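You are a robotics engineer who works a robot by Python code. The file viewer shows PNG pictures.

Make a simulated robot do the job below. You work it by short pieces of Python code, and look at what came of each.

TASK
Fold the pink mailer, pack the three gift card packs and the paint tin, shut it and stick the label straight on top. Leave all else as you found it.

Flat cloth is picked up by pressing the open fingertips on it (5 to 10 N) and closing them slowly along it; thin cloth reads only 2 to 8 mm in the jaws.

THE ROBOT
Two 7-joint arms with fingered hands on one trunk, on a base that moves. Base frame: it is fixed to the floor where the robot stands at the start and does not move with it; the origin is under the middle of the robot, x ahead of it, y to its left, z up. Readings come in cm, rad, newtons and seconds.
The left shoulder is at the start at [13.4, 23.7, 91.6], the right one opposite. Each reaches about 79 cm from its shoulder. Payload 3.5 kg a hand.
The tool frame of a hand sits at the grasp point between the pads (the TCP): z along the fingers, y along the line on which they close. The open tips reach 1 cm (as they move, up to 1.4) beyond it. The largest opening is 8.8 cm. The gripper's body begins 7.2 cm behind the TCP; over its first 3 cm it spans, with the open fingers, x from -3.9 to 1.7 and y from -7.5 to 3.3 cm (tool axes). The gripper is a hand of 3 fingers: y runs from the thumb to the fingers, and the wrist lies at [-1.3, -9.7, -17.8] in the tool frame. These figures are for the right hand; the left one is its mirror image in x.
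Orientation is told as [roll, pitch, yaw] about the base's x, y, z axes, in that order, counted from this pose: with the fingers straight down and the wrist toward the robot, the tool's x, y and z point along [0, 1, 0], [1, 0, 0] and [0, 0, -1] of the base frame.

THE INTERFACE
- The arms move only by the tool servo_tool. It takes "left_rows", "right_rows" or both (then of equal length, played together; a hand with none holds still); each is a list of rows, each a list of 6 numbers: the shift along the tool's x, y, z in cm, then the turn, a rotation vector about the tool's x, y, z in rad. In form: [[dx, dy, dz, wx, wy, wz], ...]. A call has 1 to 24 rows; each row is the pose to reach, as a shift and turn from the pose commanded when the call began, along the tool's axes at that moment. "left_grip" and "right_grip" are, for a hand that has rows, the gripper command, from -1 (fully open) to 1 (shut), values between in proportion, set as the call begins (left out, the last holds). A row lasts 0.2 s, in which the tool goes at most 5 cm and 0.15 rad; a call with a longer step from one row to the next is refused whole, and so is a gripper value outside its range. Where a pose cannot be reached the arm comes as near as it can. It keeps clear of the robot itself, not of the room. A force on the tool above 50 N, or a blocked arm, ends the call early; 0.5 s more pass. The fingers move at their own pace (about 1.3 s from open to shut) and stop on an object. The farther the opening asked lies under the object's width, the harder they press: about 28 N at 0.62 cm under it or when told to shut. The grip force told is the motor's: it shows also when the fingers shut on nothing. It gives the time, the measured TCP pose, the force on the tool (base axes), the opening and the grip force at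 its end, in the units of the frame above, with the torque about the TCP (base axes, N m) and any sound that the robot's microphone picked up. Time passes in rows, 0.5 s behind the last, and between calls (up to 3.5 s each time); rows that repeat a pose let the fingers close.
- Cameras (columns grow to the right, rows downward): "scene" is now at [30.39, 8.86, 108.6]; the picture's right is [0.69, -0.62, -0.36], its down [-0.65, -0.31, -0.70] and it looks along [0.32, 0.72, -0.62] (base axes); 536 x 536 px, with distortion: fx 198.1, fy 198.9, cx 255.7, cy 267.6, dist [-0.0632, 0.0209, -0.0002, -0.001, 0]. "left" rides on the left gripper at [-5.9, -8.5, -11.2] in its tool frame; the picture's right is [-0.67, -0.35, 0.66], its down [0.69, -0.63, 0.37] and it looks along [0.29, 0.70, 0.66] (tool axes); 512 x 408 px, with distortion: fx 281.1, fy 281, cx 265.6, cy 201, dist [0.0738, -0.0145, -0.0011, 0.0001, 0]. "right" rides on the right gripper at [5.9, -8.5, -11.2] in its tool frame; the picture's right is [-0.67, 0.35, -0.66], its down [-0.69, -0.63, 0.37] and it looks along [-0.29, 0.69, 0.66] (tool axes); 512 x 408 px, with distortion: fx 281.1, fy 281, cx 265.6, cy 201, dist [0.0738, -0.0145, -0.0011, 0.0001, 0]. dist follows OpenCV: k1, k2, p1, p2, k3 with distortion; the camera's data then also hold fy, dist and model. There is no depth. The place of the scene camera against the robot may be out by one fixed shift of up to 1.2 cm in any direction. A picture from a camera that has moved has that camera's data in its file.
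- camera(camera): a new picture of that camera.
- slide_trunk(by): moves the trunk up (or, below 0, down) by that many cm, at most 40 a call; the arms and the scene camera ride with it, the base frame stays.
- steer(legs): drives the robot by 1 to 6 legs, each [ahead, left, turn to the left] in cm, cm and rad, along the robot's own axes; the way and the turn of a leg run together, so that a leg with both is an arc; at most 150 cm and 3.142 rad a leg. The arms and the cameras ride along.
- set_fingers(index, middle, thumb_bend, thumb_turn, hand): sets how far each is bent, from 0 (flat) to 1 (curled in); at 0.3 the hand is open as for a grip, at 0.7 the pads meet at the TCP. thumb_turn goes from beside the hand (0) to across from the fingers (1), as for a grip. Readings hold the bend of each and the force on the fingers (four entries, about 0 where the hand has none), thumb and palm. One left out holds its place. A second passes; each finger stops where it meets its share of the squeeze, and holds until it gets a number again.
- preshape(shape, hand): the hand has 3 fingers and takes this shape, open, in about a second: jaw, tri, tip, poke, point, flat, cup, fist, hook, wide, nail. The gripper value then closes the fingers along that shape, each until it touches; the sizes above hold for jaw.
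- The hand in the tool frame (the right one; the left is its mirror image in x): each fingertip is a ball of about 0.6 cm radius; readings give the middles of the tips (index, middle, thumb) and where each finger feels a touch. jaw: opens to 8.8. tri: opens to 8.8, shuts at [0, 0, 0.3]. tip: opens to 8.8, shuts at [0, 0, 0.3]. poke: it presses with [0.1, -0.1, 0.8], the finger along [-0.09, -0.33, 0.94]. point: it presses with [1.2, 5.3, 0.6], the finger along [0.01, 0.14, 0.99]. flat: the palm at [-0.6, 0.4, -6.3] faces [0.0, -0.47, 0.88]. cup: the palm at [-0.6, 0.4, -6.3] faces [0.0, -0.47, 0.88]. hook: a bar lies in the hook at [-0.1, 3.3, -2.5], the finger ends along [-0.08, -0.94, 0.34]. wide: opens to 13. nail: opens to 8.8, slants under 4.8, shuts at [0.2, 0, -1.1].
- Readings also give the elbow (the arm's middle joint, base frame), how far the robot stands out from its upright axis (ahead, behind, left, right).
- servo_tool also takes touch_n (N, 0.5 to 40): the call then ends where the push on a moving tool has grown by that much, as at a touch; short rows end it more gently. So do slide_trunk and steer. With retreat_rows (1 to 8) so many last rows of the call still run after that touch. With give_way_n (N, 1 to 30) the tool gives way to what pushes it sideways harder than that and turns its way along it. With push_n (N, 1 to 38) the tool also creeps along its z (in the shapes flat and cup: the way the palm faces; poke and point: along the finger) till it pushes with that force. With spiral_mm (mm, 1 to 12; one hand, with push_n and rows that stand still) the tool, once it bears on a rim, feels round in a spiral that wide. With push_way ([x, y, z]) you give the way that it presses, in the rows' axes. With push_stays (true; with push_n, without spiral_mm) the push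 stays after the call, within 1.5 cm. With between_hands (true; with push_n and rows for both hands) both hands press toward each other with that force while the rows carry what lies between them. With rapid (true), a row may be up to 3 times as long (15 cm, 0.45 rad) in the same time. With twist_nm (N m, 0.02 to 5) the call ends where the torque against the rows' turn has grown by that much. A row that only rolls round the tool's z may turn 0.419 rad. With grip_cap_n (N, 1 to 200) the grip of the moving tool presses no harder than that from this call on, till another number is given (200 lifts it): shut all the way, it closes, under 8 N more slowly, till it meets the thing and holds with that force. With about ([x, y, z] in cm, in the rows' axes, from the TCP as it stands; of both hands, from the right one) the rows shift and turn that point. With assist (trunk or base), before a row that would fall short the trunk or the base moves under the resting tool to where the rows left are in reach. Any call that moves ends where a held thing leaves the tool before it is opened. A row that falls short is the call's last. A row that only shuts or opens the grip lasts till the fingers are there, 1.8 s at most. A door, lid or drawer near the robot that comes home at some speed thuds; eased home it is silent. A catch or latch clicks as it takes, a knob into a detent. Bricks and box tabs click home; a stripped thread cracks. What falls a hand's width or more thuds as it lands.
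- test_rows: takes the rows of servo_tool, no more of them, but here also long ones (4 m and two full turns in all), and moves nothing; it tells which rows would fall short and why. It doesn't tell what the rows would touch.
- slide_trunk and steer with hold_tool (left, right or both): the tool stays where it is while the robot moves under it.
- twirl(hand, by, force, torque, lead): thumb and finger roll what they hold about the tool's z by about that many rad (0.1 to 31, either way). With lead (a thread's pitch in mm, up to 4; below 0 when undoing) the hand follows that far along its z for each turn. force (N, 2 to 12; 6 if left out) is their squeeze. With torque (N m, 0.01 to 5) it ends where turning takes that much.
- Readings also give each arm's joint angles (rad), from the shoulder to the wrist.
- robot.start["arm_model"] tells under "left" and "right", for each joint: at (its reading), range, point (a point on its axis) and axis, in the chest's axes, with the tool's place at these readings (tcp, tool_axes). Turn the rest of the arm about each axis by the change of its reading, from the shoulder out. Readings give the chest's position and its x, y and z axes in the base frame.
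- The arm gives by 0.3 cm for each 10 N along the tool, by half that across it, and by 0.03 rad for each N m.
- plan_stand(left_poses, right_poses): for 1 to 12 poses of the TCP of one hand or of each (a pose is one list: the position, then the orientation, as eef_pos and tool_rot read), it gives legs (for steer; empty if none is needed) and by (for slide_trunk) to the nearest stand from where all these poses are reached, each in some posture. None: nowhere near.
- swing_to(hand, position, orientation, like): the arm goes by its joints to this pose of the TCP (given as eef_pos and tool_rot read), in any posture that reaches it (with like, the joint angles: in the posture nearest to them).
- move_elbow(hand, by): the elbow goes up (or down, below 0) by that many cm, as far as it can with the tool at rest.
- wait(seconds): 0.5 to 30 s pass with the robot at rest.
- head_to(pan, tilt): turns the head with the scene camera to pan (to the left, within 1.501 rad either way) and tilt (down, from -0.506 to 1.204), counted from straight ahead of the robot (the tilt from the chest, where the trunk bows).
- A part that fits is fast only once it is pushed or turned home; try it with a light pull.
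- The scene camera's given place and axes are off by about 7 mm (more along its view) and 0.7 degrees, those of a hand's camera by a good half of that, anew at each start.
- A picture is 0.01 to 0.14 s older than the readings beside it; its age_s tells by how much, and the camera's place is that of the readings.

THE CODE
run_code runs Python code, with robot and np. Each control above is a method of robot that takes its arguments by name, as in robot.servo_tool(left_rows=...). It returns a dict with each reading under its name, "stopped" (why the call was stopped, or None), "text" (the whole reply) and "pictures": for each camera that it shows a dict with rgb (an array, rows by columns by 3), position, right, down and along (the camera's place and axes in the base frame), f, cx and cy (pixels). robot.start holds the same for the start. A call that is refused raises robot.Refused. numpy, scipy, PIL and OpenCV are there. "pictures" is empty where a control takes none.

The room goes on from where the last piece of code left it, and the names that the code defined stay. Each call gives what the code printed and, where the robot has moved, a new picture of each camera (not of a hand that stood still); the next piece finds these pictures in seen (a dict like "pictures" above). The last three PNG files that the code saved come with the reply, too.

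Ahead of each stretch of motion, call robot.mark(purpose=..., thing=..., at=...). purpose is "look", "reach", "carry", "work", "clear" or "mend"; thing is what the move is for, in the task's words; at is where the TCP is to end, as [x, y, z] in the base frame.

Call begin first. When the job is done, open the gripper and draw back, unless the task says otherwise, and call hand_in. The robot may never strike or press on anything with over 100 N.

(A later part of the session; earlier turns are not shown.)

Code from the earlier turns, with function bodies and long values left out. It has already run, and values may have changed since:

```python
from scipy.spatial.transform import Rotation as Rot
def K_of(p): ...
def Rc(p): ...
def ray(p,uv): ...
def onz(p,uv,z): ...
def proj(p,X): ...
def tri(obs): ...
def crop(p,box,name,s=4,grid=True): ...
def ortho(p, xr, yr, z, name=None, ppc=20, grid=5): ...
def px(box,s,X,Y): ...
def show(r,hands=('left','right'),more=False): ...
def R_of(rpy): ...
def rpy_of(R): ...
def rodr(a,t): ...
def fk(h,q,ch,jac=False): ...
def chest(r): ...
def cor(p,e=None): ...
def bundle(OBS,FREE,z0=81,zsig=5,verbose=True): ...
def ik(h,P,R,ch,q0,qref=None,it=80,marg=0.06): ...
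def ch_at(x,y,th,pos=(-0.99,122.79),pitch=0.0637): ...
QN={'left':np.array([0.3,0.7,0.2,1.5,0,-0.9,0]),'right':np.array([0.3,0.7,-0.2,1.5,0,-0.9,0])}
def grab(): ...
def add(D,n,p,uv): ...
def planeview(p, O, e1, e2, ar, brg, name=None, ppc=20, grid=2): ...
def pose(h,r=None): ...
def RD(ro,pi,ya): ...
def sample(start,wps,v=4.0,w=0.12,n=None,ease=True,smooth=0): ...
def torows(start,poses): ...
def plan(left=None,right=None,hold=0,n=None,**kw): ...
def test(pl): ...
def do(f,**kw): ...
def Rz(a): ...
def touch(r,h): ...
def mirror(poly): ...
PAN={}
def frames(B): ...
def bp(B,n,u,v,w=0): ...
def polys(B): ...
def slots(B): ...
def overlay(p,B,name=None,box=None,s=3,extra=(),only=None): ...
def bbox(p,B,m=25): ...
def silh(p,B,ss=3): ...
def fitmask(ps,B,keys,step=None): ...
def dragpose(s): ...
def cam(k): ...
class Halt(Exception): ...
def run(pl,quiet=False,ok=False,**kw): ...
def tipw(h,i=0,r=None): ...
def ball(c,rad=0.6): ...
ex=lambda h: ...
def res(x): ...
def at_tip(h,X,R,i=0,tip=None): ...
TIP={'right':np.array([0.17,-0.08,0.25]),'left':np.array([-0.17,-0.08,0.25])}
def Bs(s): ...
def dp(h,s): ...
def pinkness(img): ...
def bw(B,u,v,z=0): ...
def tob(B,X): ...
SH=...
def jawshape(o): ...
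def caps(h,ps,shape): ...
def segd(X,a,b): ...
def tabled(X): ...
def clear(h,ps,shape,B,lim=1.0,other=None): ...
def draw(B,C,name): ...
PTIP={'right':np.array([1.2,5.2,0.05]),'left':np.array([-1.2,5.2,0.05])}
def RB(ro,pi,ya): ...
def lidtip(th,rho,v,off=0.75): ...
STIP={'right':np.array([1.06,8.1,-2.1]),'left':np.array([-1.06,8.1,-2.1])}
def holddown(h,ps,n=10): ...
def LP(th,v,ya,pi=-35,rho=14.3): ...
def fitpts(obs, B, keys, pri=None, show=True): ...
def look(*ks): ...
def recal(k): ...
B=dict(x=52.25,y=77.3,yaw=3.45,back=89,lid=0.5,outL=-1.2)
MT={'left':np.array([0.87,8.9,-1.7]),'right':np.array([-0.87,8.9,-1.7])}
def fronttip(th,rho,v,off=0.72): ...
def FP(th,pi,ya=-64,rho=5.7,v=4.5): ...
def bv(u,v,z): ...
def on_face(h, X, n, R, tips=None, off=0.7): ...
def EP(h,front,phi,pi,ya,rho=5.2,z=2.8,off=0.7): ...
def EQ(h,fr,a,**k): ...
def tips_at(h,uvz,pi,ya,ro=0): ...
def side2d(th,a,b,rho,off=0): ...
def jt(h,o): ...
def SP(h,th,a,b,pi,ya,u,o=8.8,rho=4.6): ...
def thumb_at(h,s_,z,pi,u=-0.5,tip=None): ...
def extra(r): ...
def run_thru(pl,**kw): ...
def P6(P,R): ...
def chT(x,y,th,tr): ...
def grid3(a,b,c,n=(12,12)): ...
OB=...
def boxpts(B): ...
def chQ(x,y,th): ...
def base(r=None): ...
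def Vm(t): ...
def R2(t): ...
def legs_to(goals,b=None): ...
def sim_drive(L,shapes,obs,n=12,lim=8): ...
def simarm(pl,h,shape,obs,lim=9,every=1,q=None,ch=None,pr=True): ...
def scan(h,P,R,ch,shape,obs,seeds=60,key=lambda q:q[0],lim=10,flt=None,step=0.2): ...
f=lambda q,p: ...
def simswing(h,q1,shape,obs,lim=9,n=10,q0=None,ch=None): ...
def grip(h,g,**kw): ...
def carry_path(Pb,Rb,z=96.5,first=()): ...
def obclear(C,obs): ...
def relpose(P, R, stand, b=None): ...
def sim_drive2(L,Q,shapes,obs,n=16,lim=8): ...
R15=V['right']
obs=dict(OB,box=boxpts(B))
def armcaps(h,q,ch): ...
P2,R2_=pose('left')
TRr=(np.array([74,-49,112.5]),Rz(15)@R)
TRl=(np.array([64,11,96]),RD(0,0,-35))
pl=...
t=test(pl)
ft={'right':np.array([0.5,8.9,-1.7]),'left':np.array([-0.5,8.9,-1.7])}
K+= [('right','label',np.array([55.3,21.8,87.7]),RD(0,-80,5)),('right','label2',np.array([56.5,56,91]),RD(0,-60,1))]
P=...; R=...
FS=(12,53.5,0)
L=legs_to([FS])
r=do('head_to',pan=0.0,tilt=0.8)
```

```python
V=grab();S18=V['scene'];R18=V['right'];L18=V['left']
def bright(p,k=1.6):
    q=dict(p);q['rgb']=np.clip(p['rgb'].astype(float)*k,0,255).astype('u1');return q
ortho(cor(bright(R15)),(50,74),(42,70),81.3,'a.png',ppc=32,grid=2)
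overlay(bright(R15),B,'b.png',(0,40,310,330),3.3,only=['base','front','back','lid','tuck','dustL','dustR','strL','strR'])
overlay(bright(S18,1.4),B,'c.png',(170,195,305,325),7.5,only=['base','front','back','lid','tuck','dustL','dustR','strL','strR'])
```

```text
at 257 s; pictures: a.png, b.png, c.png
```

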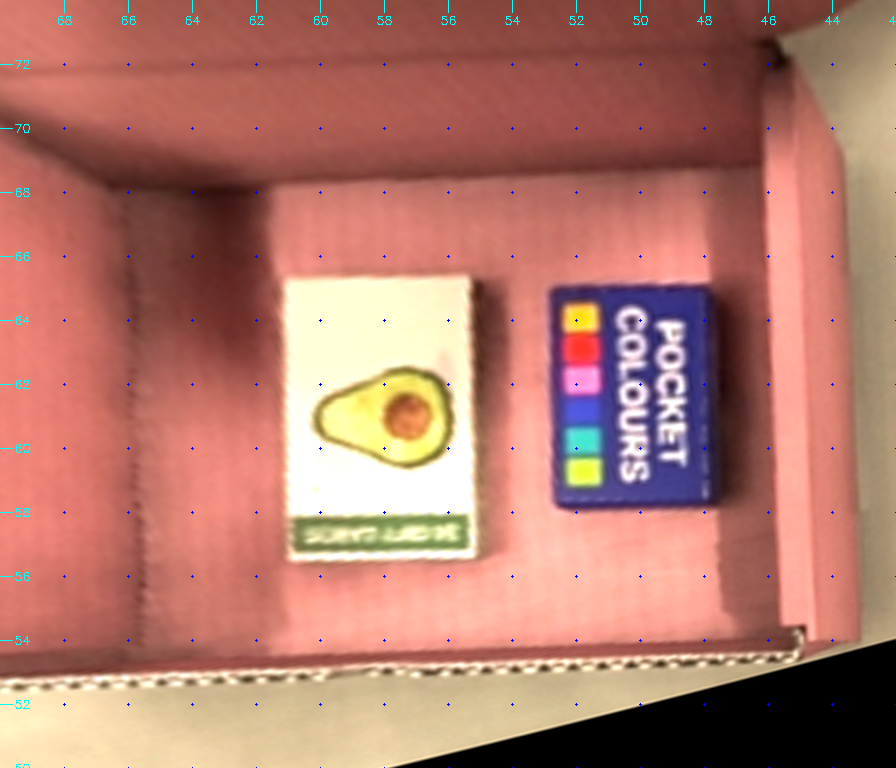

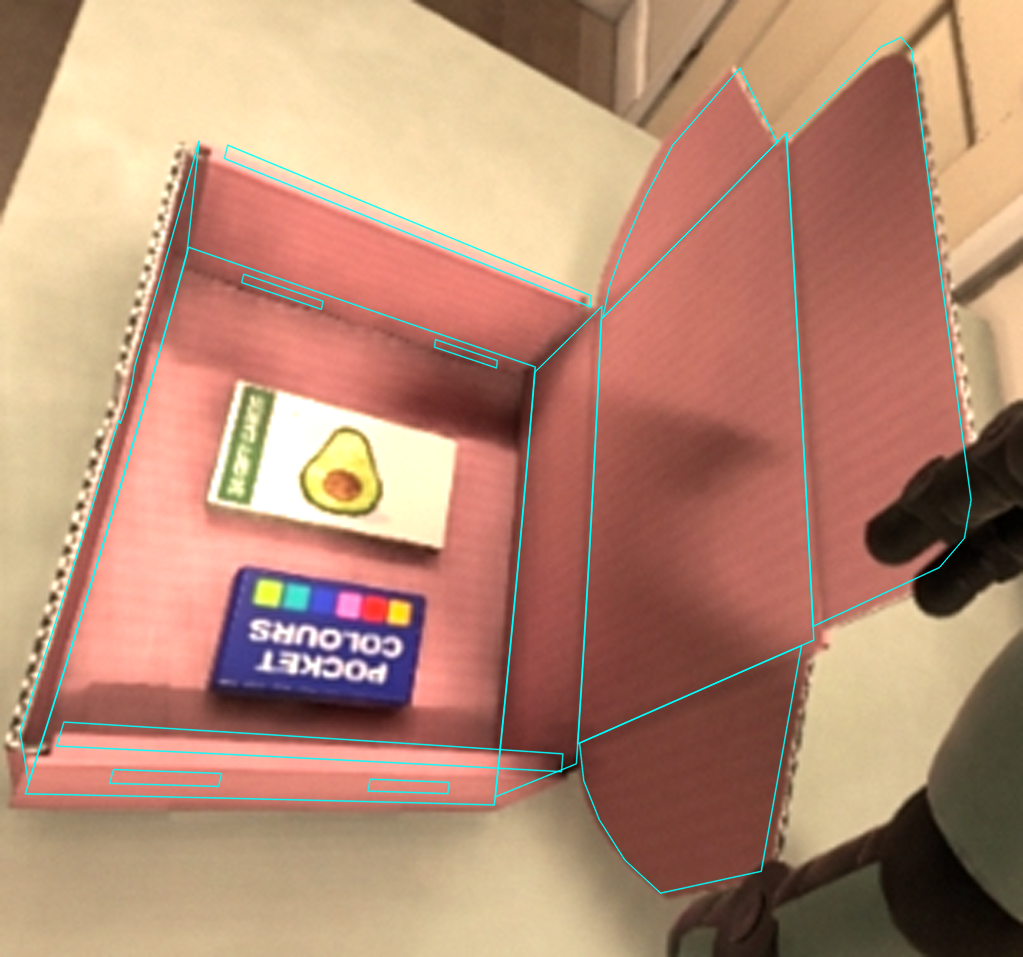

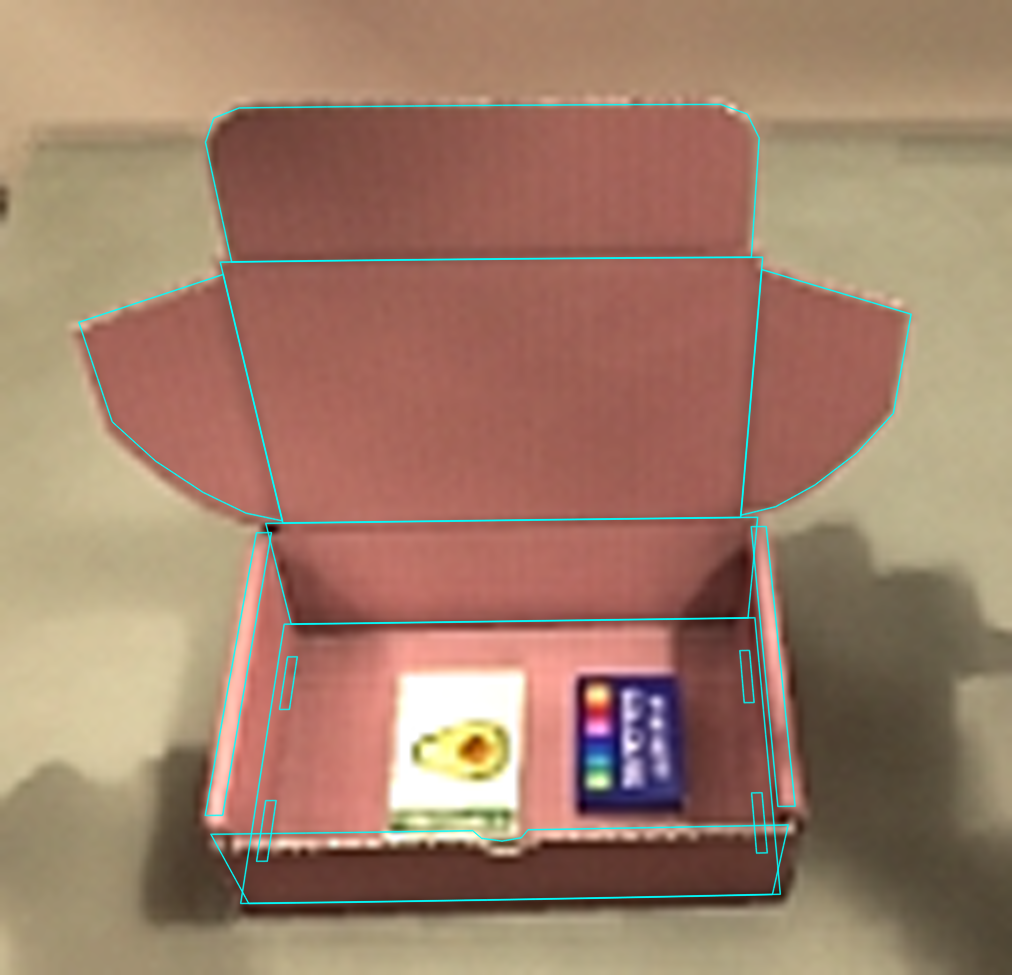

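```python
B.update(x=61.25,y=55.65,front=83);obs=dict(OB,box=boxpts(B))
RpL=RD(0,0,-89);PpL=np.array([61.0,58.2,82.25])
WR=(np.array([58,36,100]),RD(0,0,60))
pl=plan(left=[(np.array([57.5,71,95.5]),RD(0,0,-72)),(PpL+[-0.5,2.5,11],RpL),(PpL+[0,0,6],RpL),(PpL+[0,0,0.8],RpL)],right=[WR],v=3.6,w=0.12,smooth=2)
qL=simarm(pl,'left',5.4,obs,lim=6);qR=simarm(pl,'right',5.3,obs,every=3,lim=6);t=test(pl)
```

```text
0 [54.8 82.6 95.8] err 0.0 q [ 1.87  1.57 -2.35  2.06  1.61 -0.22  0.14] elb [ 30. 101. 132.] {}
1 [55.3 80.6 95.8] err 0.0 q [ 1.8   1.53 -2.24  2.03  1.87 -0.26 -0.15] elb [ 31. 101. 132.] {}
2 [55.8 78.4 95.7] err 0.0 q [ 1.72  1.48 -2.12  2.    2.02 -0.32 -0.33] elb [ 32. 100. 131.] {}
3 [56.3 76.  95.6] err 0.0 q [ 1.66  1.42 -2.02  1.97  2.14 -0.39 -0.46] elb [ 34. 100. 130.] {}
4 [56.9 73.6 95.5] err 0.0 q [ 1.61  1.35 -1.94  1.92  2.23 -0.46 -0.57] elb [ 36.  99. 129.] {}
5 [57.5 71.1 95.3] err 0.0 q [ 1.58  1.27 -1.86  1.86  2.3  -0.53 -0.65] elb [ 37.  97. 128.] {}
6 [58.3 68.2 94.8] err 0.0 q [ 1.56  1.18 -1.82  1.8   2.35 -0.59 -0.7 ] elb [ 40.  95. 127.] {}
7 [59.2 65.1 94.1] err 0.0 q [ 1.53  1.07 -1.77  1.71  2.39 -0.65 -0.76] elb [ 42.  93. 126.] {'box': (5.7, 'thumb2')}
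8 [60.  62.3 92.9] err 0.0 q [ 1.5   0.95 -1.73  1.6   2.43 -0.72 -0.82] elb [ 43.  91. 124.] {'box': (4.5, 'thumb2')}
9 [60.6 60.1 90.8] err 0.0 q [ 1.47  0.86 -1.72  1.52  2.43 -0.72 -0.85] elb [ 45.  89. 122.] {'box': (3.7, 'wristball')}
10 [60.9 58.8 88.1] err 0.0 q [ 1.42  0.79 -1.72  1.44  2.42 -0.7  -0.88] elb [ 45.  87. 120.] {'box': (2.8, 'wristball')}
11 [61.  58.3 85.4] err 0.0 q [ 1.37  0.73 -1.71  1.37  2.41 -0.68 -0.92] elb [ 45.  86. 118.] {'box': (2.3, 'wristball')}
12 [61.  58.2 83. ] err 0.0 q [ 1.32  0.69 -1.7   1.31  2.41 -0.68 -0.97] elb [ 45.  85. 116.] {'box': (2.0, 'mid2')}
0 [ 64.   24.4 111.7] err 0.0 q [ 1.35  1.44 -1.09  1.83  1.89 -1.14  0.77] elb [ 32.   2. 127.] {}
3 [ 62.5  27.3 108.8] err 0.0 q [ 1.28  1.4  -1.08  1.88  1.87 -1.07  0.62] elb [ 33.   2. 126.] {}
6 [ 60.9  30.4 105.7] err 0.0 q [ 1.23  1.34 -1.08  1.93  1.84 -1.02  0.47] elb [ 34.   3. 124.] {}
9 [ 59.3  33.4 102.6] err 0.0 q [ 1.18  1.27 -1.1   1.95  1.81 -1.    0.32] elb [ 35.   4. 122.] {}
12 [ 58.  36. 100.] err 0.0 q [ 1.15  1.19 -1.11  1.96  1.78 -0.99  0.19] elb [ 36.   5. 120.] {}
13 rows: every row is in reach
left fingertips at the last pose, as now bent (base frame): [[60.5, 54.7, 82.9], [62.0, 54.7, 83.0], [60.9, 61.2, 82.9]]
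right fingertips at the last pose, as now bent (base frame): [[59.2, 38.9, 99.8], [60.4, 38.3, 99.8], [56.4, 33.0, 99.9]]
at 257 s; pictures: scene
```

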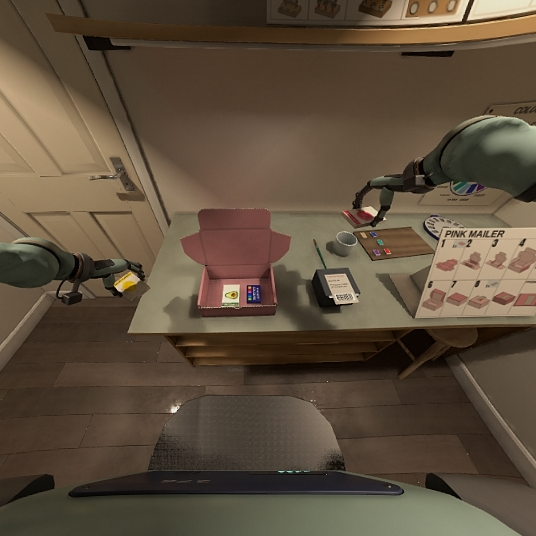

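```python
robot.mark(purpose='carry',thing='gift card pack',at=[float(v) for v in PpL])
r=run(pl)
pl=plan(left=[(PpL+[0,0,-0.4],RpL)],v=0.35,ease=False)
r=run(pl,touch_n=2.5)
```

```text
t 260.6 stopped None
left pos [61.22, 57.87, 83.31] rot [0.0, 0.0, -1.553] F [0.8, -0.4, -0.7] open 5.4 gf 12.2 ff [6.8, 4.4, 0.1, 0.1, 11.2, 0.1]
   q [1.318, 0.696, -1.681, 1.332, 2.36, -0.674, -0.925] elbow [45.42, 85.74, 116.12] tips [[-0.52, 3.42, 0.44], [1.0, 3.42, 0.34], [0.04, -3.1, 0.29]] T [0.02, 0.01, -0.01]
right pos [58.05, 35.8, 100.16] rot [0.001, -0.002, 1.043] F [0.3, -0.1, -0.7] open 5.09 gf 11.7 ff [8.0, 3.8, 0.1, 0.1, 11.9, 0.0]
   q [1.145, 1.204, -1.101, 1.979, 1.775, -0.988, 0.208] elbow [36.18, 4.47, 120.55] tips [[0.57, 3.1, 0.31], [-0.88, 3.19, 0.46], [0.04, -3.41, 0.23]] T [0.02, -0.01, 0.0]
  | left joints allow a turn about the tool's z of: [1.222, -0.524] | right joints allow a turn about the tool's z of: [1.745, -1.571]
   miss left [ 0.22 -0.33  0.26] 0.0
   miss right [ 0.05 -0.2   0.16] 0.3
t 262.1 stopped stopped in row 5 (left hand): the force on the tool changed by as much as was asked; the commanded pose now lies on the row's line, as far along as the tool got
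left pos [61.04, 58.21, 82.49] rot [0.0, -0.002, -1.553] F [0.5, 0.7, -1.3] open 5.4 gf 12.1 ff [7.1, 4.5, 0.0, 0.1, 11.5, 0.0]
   q [1.293, 0.695, -1.672, 1.323, 2.351, -0.674, -0.941] elbow [44.98, 86.06, 115.66] tips [[-0.52, 3.42, 0.44], [1.0, 3.42, 0.34], [0.04, -3.1, 0.29]] T [0.0, -0.01, 0.0]
  | left joints allow a turn about the tool's z of: [1.222, -0.524] | stopped in row 5 (left hand): the force on the tool changed by as much as was asked; the commanded pose now lies on the row's line, as far along as the tool got
   miss left [0.04 0.01 0.64] 0.1
at 262 s; pictures: scene, right, left
```

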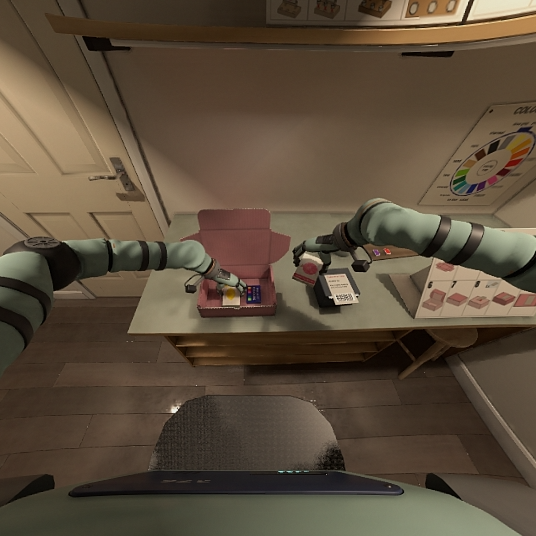

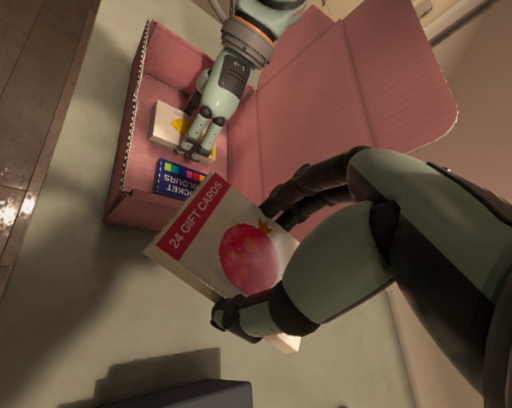

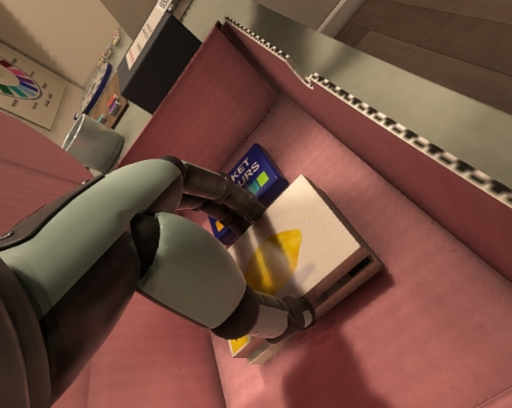

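```python
robot.mark(purpose='clear',thing='gift card pack',at=[56,81,95])
r=grip('left',-0.53)
P,R=pose('left');P2,R2_=pose('right')
RpR=Rz(91)@Rot.from_euler('x',2,degrees=True).as_matrix()@RD(0,0,0);print(np.round(RpR@[-1.3,-9.7,-17.8],1))
PpR=np.array([61.1,58.2,83.6])
WL=(np.array([56,81,95]),RD(0,-25,-25))
plL=plan(left=[(P+[0,0,5],R),(P+[-0.5,2,10.5],R),(np.array([58,72,95.5]),RD(0,-10,-62)),WL],v=3.8,w=0.13,smooth=2)
plR=plan(right=[(np.array([59,46,96.5]),RD(0,0,84)),(PpR+[-0.4,-2.5,10],RpR),(PpR+[0,0,5.5],RpR),(PpR+[0,0,0.8],RpR)],v=3.3,w=0.12,smooth=2)
dl=4;n=max(len(plL['left']),len(plR['right'])+dl)
pl={'left':plL['left']+[plL['left'][-1]]*(n-len(plL['left'])),'right':[(P2,R2_)]*(n-len(plR['right']))+plR['right']}
print(n,len(plL['left']),len(plR['right']))
for a,b in zip(pl['left'],pl['right']):
    print(np.round(a[0],1),np.round(b[0],1),[c for c in clear('right',b,5.4,B,1.5,other=caps('left',a,6.9))])
qL=simarm(pl,'left',6.9,obs,every=3,lim=4);qR=simarm(pl,'right',5.3,obs,every=3,lim=4);t=test(pl)
```

```text
t 263.3 stopped None
left pos [60.82, 58.22, 82.46] rot [0.0, 0.0, -1.553] F [0.1, 0.3, 0.1] open 6.9 gf 0.2 ff [0.1, 0.1, 0.0, 0.0, 0.0, 0.0]
   q [1.292, 0.698, -1.67, 1.325, 2.349, -0.674, -0.939] elbow [44.84, 86.05, 115.42] tips [[-0.48, 3.98, 0.43], [0.98, 3.99, 0.36], [0.03, -3.99, 0.31]] T [-0.02, 0.0, 0.01]
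  | left joints allow a turn about the tool's z of: [1.222, -0.524]
[ 2.1 -9.7 17.7]
15 14 11
[60.8 58.3 84.9] [ 58.   35.8 100.2] []
[60.7 58.8 87.7] [ 58.   35.8 100.2] []
[60.4 59.9 90.5] [ 58.   35.8 100.2] []
[60.  61.8 92.6] [ 58.   35.8 100.2] []
[59.5 64.3 93.7] [58.2 37.7 99.5] []
[59.  67.  94.4] [58.4 40.1 98.6] []
[58.4 69.7 94.9] [58.7 42.8 97.7] []
[58.  72.  95.3] [59.  45.6 96.7] []
[57.6 73.9 95.4] [59.5 48.5 95.8] []
[57.2 75.5 95.3] [60.  51.5 94.8] []
[56.9 77.1 95.2] [60.4 54.1 93.5] []
[56.5 78.6 95.1] [60.8 56.3 91.6] []
[56.2 79.9 95.1] [61.  57.6 89.1] []
[56. 81. 95.] [61.1 58.1 86.6] []
[56. 81. 95.] [61.1 58.2 84.4] []
0 [60.8 58.3 84.9] err 0.0 q [ 1.34  0.73 -1.67  1.37  2.36 -0.69 -0.9 ] elb [ 45.  86. 117.] {'box': (2.4, 'wristball')}
3 [60.  61.8 92.6] err 0.0 q [ 1.46  0.96 -1.68  1.61  2.38 -0.7  -0.79] elb [ 43.  91. 123.] {}
6 [58.4 69.7 94.9] err 0.0 q [ 1.41  1.3  -1.72  1.88  2.29 -0.4  -0.72] elb [ 37.  98. 125.] {}
9 [57.2 75.5 95.3] err 0.0 q [ 1.49  1.5  -1.97  2.05  2.14  0.05 -0.7 ] elb [ 32. 101. 128.] {}
12 [56.2 79.9 95.1] err 0.0 q [ 1.49  1.59 -2.14  2.17  2.2   0.52 -0.9 ] elb [ 29. 102. 128.] {}
14 [56. 81. 95.] err 0.0 q [ 1.46  1.61 -2.14  2.19  2.17  0.58 -0.9 ] elb [ 28. 103. 128.] {}
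0 [ 58.   35.8 100.2] err 0.0 q [ 1.15  1.19 -1.1   1.96  1.78 -0.99  0.2 ] elb [ 36.   4. 120.] {}
3 [ 58.   35.8 100.2] err 0.0 q [ 1.15  1.19 -1.1   1.96  1.78 -0.99  0.2 ] elb [ 36.   4. 120.] {}
6 [58.7 42.8 97.7] err 0.0 q [ 1.19  0.94 -1.13  1.78  1.9  -1.07 -0.08] elb [ 41.  10. 117.] {}
9 [60.  51.5 94.8] err 0.0 q [ 1.24  0.62 -1.16  1.47  1.98 -1.15 -0.28] elb [ 45.  18. 114.] {}
12 [61.  57.6 89.1] err 0.0 q [ 1.22  0.35 -1.18  1.14  1.97 -1.13 -0.46] elb [ 45.  26. 111.] {'box': (1.8, 'wristball')}
14 [61.1 58.2 84.4] err 0.0 q [ 1.17  0.26 -1.18  0.98  1.94 -1.09 -0.59] elb [ 44.  28. 109.] {'box': (1.5, 'wristball')}
15 rows: every row is in reach
left fingertips at the last pose, as now bent (base frame): [[59.3, 79.1, 96.3], [59.9, 80.4, 96.4], [52.9, 82.6, 93.0]]
right fingertips at the last pose, as now bent (base frame): [[60.6, 61.4, 84.1], [62.0, 61.5, 83.9], [61.2, 54.9, 84.1]]
at 263 s; pictures: scene, left
```

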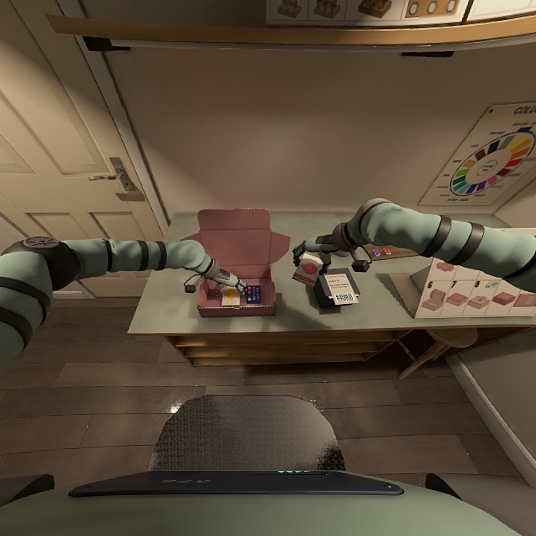

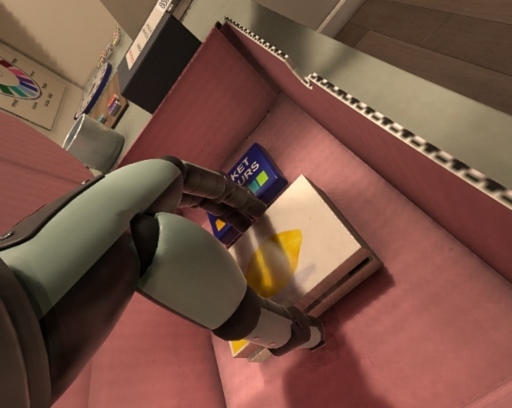

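```python
robot.mark(purpose='carry',thing='gift card pack',at=[float(v) for v in PpR])
r=run(pl)
pl=plan(right=[(PpR+[0,0,-0.5],RpR)],v=0.35,ease=False)
r=run(pl,touch_n=2.5)
```

```text
t 267.5 stopped None
left pos [56.23, 81.04, 95.08] rot [-0.002, -0.438, -0.442] F [0.2, -1.3, 0.9] open 6.89 gf 0.0 ff [0.0, 0.1, 0.0, 0.0, 0.0, 0.1]
   q [1.518, 1.611, -2.197, 2.196, 2.162, 0.592, -0.894] elbow [28.52, 103.11, 128.42] tips [[-0.49, 3.89, 0.42], [0.98, 3.99, 0.36], [0.03, -3.99, 0.31]] T [-0.03, 0.01, 0.04]
right pos [61.47, 58.4, 84.22] rot [0.036, 0.005, 1.588] F [0.5, -0.3, -0.1] open 5.21 gf 12.4 ff [7.4, 4.1, 0.0, 0.0, 11.3, 0.0]
   q [1.157, 0.257, -1.162, 0.99, 1.925, -1.098, -0.581] elbow [44.29, 28.2, 108.73] tips [[0.57, 3.1, 0.31], [-0.88, 3.19, 0.46], [0.05, -3.44, 0.33]] T [-0.02, -0.02, -0.01]
  | left joints allow a turn about the tool's z of: [0.349, -1.047] | right joints allow a turn about the tool's z of: [2.618, -0.349]
   miss left [0.23 0.04 0.08] 0.4
   miss right [ 0.37  0.2  -0.18] 0.3
t 268.9 stopped stopped in row 4 (right hand): the force on the tool changed by as much as was asked; the commanded pose now lies on the row's line, as far along as the tool got
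right pos [61.0, 58.25, 83.65] rot [0.036, 0.001, 1.587] F [-0.7, -0.3, -0.3] open 5.21 gf 11.4 ff [7.6, 4.0, 0.0, 0.0, 11.6, 0.0]
   q [1.141, 0.262, -1.164, 1.005, 1.911, -1.086, -0.581] elbow [43.68, 27.91, 108.48] tips [[0.57, 3.1, 0.31], [-0.88, 3.19, 0.46], [-0.06, -3.39, 0.32]] T [0.04, 0.04, -0.02]
  | right joints allow a turn about the tool's z of: [2.443, -0.349] | stopped in row 4 (right hand): the force on the tool changed by as much as was asked; the commanded pose now lies on the row's line, as far along as the tool got
   miss right [-0.1   0.05  0.55] 0.1
at 269 s; pictures: scene, right, left
```

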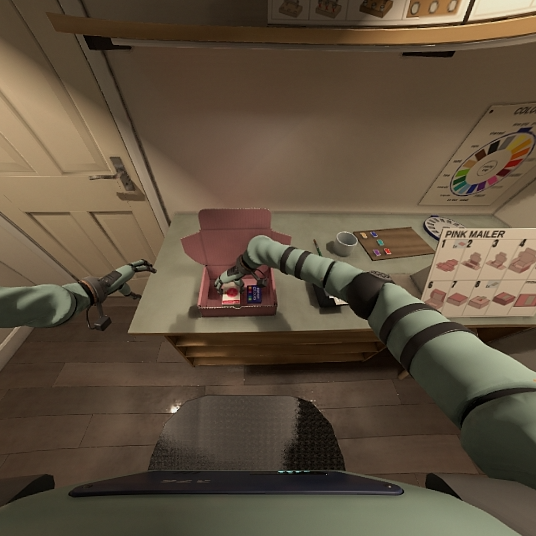

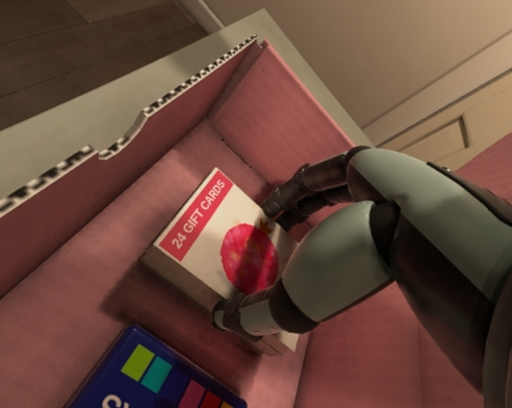

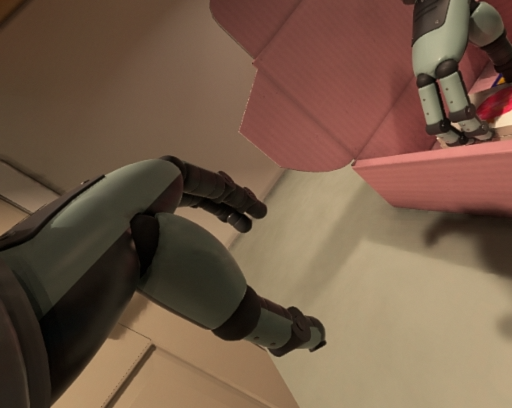

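```python
robot.mark(purpose='clear',thing='gift card pack',at=[56,31,96])
r=grip('right',-0.53)
P,R=pose('right')
WR=(np.array([56,31,96]),RD(0,-25,25))
pl=plan(right=[(P+[-0.2,0,4],R),(P+[-1,-2,9.5],R),(np.array([58,43,96]),RD(0,-10,62)),WR],v=3.8,w=0.13,smooth=2)
qR=simarm(pl,'right',6.9,obs,every=2,lim=5);t=test(pl);assert 'every row' in t['text']
r=run(pl)
```

```text
t 270.1 stopped None
right pos [61.0, 58.25, 83.64] rot [0.034, 0.0, 1.587] F [0.2, 0.3, 0.8] open 6.77 gf 0.1 ff [0.0, 0.1, 0.0, 0.1, 0.1, 0.0]
   q [1.141, 0.262, -1.166, 1.005, 1.911, -1.086, -0.579] elbow [43.68, 27.91, 108.48] tips [[0.63, 3.97, 0.29], [-0.87, 4.01, 0.38], [0.02, -3.99, 0.29]] T [0.03, -0.06, 0.01]
  | right joints allow a turn about the tool's z of: [2.443, -0.349]
0 [60.8 58.  86. ] err 0.0 q [ 1.17  0.3  -1.16  1.07  1.92 -1.11 -0.52] elb [ 44.  27. 109.] {'box': (1.8, 'wristball')}
2 [60.1 56.1 91.4] err 0.0 q [ 1.22  0.44 -1.16  1.28  1.96 -1.16 -0.37] elb [ 45.  23. 112.] {'box': (2.8, 'wristball')}
4 [59.2 51.2 94.2] err 0.0 q [ 1.17  0.69 -1.14  1.61  1.8  -1.01 -0.12] elb [ 43.  16. 113.] {}
6 [58.4 45.4 95.4] err 0.0 q [ 1.05  0.92 -1.1   1.86  1.57 -0.86  0.14] elb [ 40.   9. 114.] {}
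8 [57.6 40.4 96. ] err 0.0 q [ 0.89  1.09 -1.01  2.05  1.24 -0.76  0.44] elb [ 35.   5. 114.] {}
10 [56.9 36.2 96. ] err 0.0 q [ 0.65  1.16 -0.84  2.18  0.89 -0.76  0.77] elb [ 30.   2. 112.] {}
12 [56.2 32.4 96. ] err 0.0 q [ 0.38  1.16 -0.64  2.27  0.6  -0.83  1.03] elb [ 25.   1. 109.] {}
13 [56. 31. 96.] err 0.0 q [ 0.31  1.16 -0.58  2.29  0.54 -0.83  1.09] elb [ 23.   1. 109.] {}
14 rows: every row is in reach
right fingertips at the last pose, as now bent (base frame): [[59.1, 33.0, 97.4], [59.7, 31.6, 97.3], [52.8, 29.4, 94.0]]
t 274.0 stopped None
right pos [56.24, 30.9, 95.87] rot [0.005, -0.439, 0.439] F [-0.1, -0.3, -1.0] open 6.76 gf 0.0 ff [0.1, 0.1, 0.0, 0.1, 0.0, 0.1]
   q [0.286, 1.147, -0.555, 2.286, 0.548, -0.822, 1.051] elbow [22.79, 0.87, 108.33] tips [[0.63, 3.97, 0.29], [-0.87, 4.01, 0.38], [0.02, -3.99, 0.29]] T [0.01, 0.03, -0.04]
  | right joints allow a turn about the tool's z of: [1.745, -0.524]
   miss right [ 0.24 -0.1  -0.13] 0.4
at 274 s; pictures: scene, right
```

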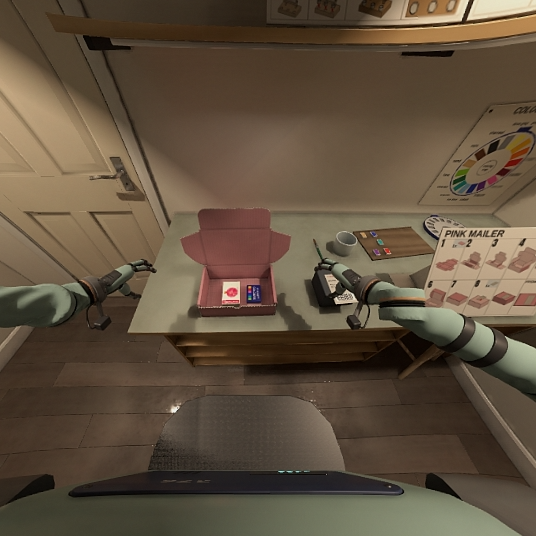

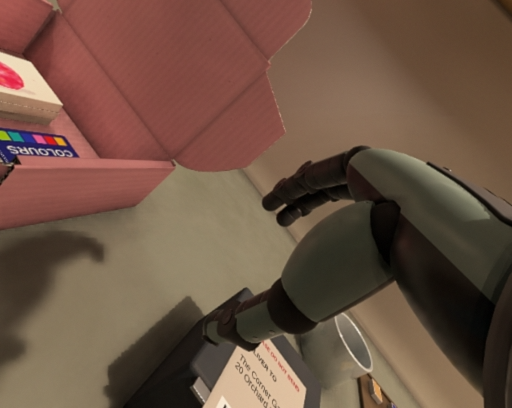

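```python
V=look('scene','left','right');S19=V['scene'];R19=V['right'];L19=V['left']
on=['base','front','back','lid','tuck','dustL','dustR','strL','strR','outL','outR']
overlay(bright(R19),B,'a.png',(0,0,330,235),3.2,only=on)
overlay(bright(L19),B,'b.png',(190,0,512,225),3.2,only=on)
crop(bright(S19,1.4),(170,195,305,325),'c.png',s=7.5 if False else 8)
```

```text
at 274 s; pictures: a.png, b.png, c.png
```

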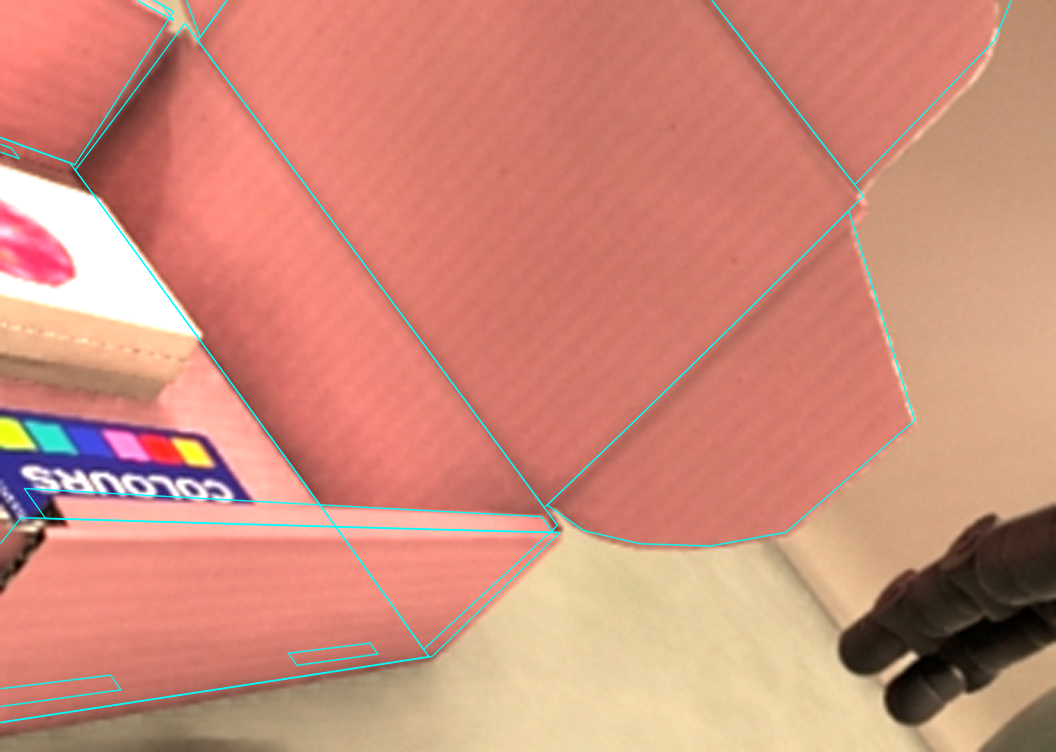

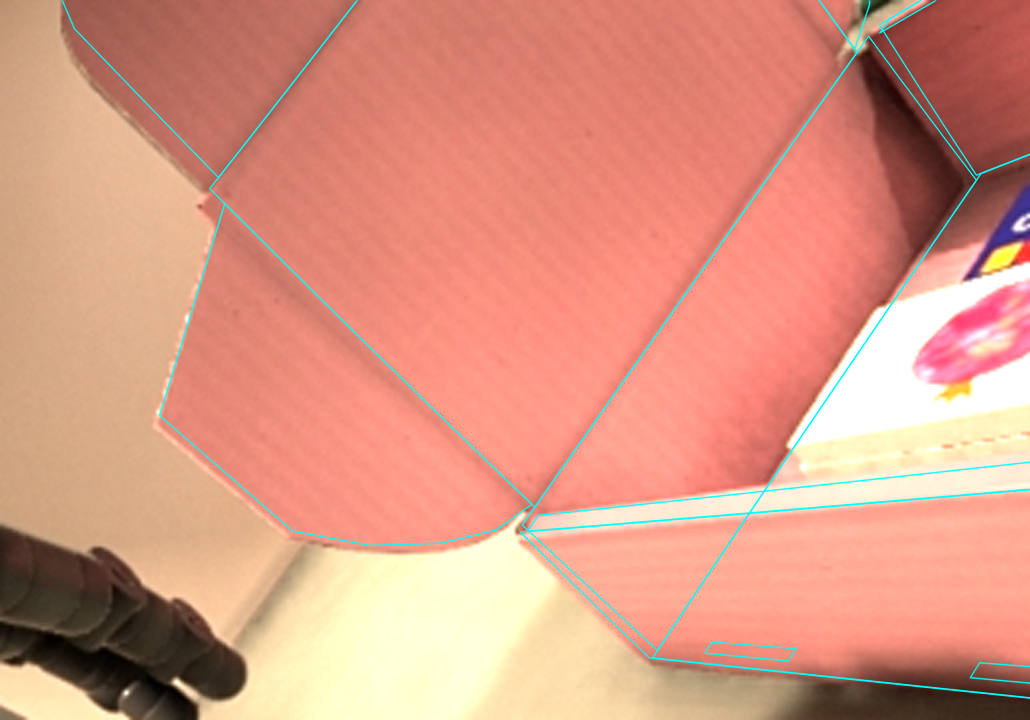

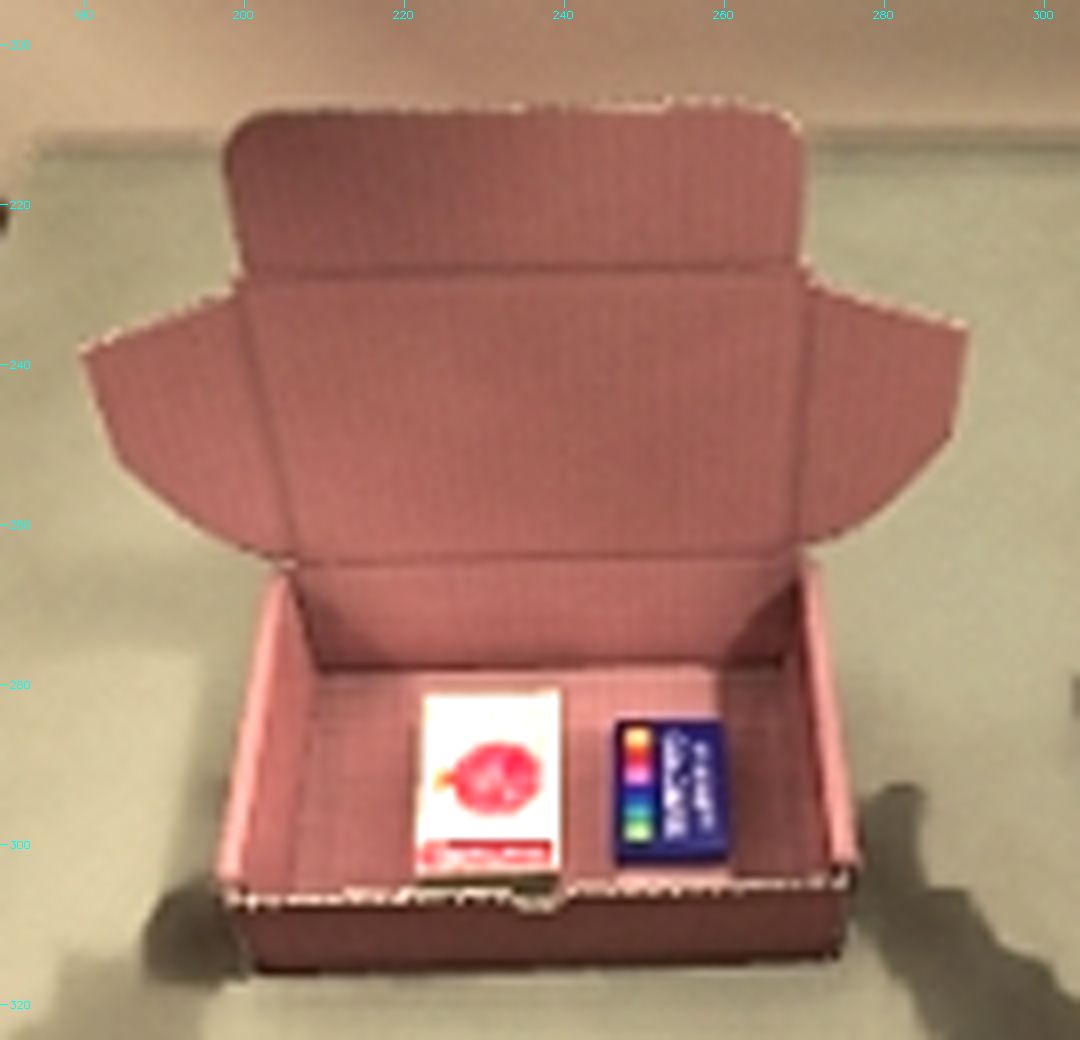

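```python
qR_,qL_,qS_=cor(R19),cor(L19),cor(S19)
a=lambda X,Y:(qR_,px((0,0),3.2,X,Y));b=lambda X,Y:(qL_,px((190,0),3.2,X,Y));c=lambda X,Y:(qS_,px((170,195),8,X,Y));d=lambda X,Y:(cor(R15),px((0,40),3.3,X,Y))
for nm,o in (('R flap corner',[a(916,421),c(967,327),d(768,872)]),('R flap low',[a(789,533),c(950,436),d(664,897)]),('R stub',[a(868,205),c(812,268),d(828,645)]),('R hinge',[a(560,512),c(803,545),d(577,765)]),('R wall rear out',[a(563,531),c(819,562)]),('R wall front out',[a(68,535),c(858,862)]),('R wall front in',[a(54,500),c(836,864)]),
             ('L flap corner',[b(154,424),c(80,352),d(736,70)]),('L flap low',[b(292,538),c(122,462)]),('L stub',[b(198,206),c(232,281),d(782,135)]),('L hinge',[b(522,510),c(293,565),d(598,312)]),('L wall rear out',[b(517,538),c(274,572)])):
    X,e=tri(o);print(nm,np.round(tob(B,X),2),e)
print(np.round(tob(B,bp(B,'dustR',26.9,-17.05)),2),np.round(tob(B,bp(B,'dustR',21.4,-17.05)),2),np.round(tob(B,bp(B,'lid',29.8,-10.7)),2),np.round(tob(B,bp(B,'lid',14.9,-10.7)),2))
print(PAN['outL'],PAN['strL'],PAN['inL'],PAN['back'])
```

```text
R flap corner [  9.27 -16.88  19.18] [array([-0.4, -0.1]), array([0.3, 0.1]), array([ 0.6, -0.5])]
R flap low [  8.93 -16.96  13.61] [array([-0.4, -0. ]), array([0.3, 0. ]), array([ 0.5, -0.7])]
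R stub [  9.56 -10.59  22.05] [array([-0.4,  0.3]), array([ 0.1, -0.4]), array([-0.8, -0.2])]
R hinge [  8.34 -11.23   7.5 ] [array([0.8, 1. ]), array([0.3, 0.2]), array([ 0.4, -1.8])]
R wall rear out [  7.67 -11.86   7.39] [array([-1.2, -0.1]), array([ 0.2, -0.3])]
R wall front out [ -7.17 -12.11   7.13] [array([-0.7,  0.1]), array([ 0. , -0.1])]
R wall front in [ -7.13 -11.29   7.14] [array([-3. ,  0.2]), array([ 0.1, -0.4])]
L flap corner [ 8.74 17.3  19.06] [array([1.1, 0.9]), array([ 0.2, -0.5]), array([-0.5, -0.9])]
L flap low [ 8.19 17.16 13.54] [array([ 1.4, -0.1]), array([-0.3, -0.3])]
L stub [ 9.07 11.03 21.97] [array([1.7, 0.2]), array([-0.1, -0.1]), array([ 0.6, -0.7])]
L hinge [ 8.   11.09  7.42] [array([1.1, 0.8]), array([ 0.2, -0.7]), array([-0.7, -0.5])]
L wall rear out [ 7.68 12.04  7.17] [array([1.2, 0. ]), array([-0.2, -0.3])]
[  8.52 -17.05  19.26] [  8.28 -17.05  13.76] [  8.65 -10.7   22.16] [  8.   -10.7    7.27]
('base', (0, 11.85), (1, 0), [(-7.82, 11.85), (-7.82, 19.15), (7.78, 19.15), (7.78, 11.85)]) ('outL', (0, 19.15), (1, 0), [(-7.45, 19.15), (-7.45, 19.85), (7.4, 19.85), (7.4, 19.15)]) ('strL', (0, 19.85), (1, 0), [(-7.45, 19.85), (-7.1, 26.9), (7.0, 26.9), (7.4, 19.85)]) ('base', (7.62, 0), (0, -1), [(7.62, 11.5), (14.9, 11.5), (14.9, -11.5), (7.62, -11.5)])
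at 274 s; pictures: none, as the robot has not moved
```

```python
B.update(y=55.8,back=85.8,lid=0.0)
robot.mark(purpose='reach',thing='pink mailer',at=[65,34,92])
r=do('preshape',shape='flat',hand='left');r=do('preshape',shape='flat',hand='right');show(r,more=True)
```

```text
t 275.8 stopped None
left pos [56.22, 80.93, 95.11] rot [-0.002, -0.438, -0.442] F [0.9, 0.1, 0.1] open 8.05 gf 0.1 ff [0.1, 0.0, 0.0, 0.0, 0.0, 0.1]
   q [1.52, 1.611, -2.196, 2.192, 2.164, 0.588, -0.89] elbow [28.52, 103.11, 128.42] tips [[-1.03, 8.1, -2.07], [0.84, 8.88, -1.54], [-3.59, 4.7, -3.97]] T [0.0, 0.02, 0.02]
right pos [56.23, 30.9, 95.88] rot [0.005, -0.439, 0.439] F [0.8, -0.6, -0.8] open 8.06 gf 0.1 ff [0.1, 0.0, 0.0, 0.0, 0.1, 0.0]
   q [0.286, 1.147, -0.555, 2.286, 0.55, -0.822, 1.051] elbow [22.79, 0.87, 108.33] tips [[0.87, 7.83, -1.8], [-0.89, 8.67, -1.26], [3.97, 4.35, -3.77]] T [0.0, -0.02, -0.05]
at 276 s; pictures: scene, right, left
```

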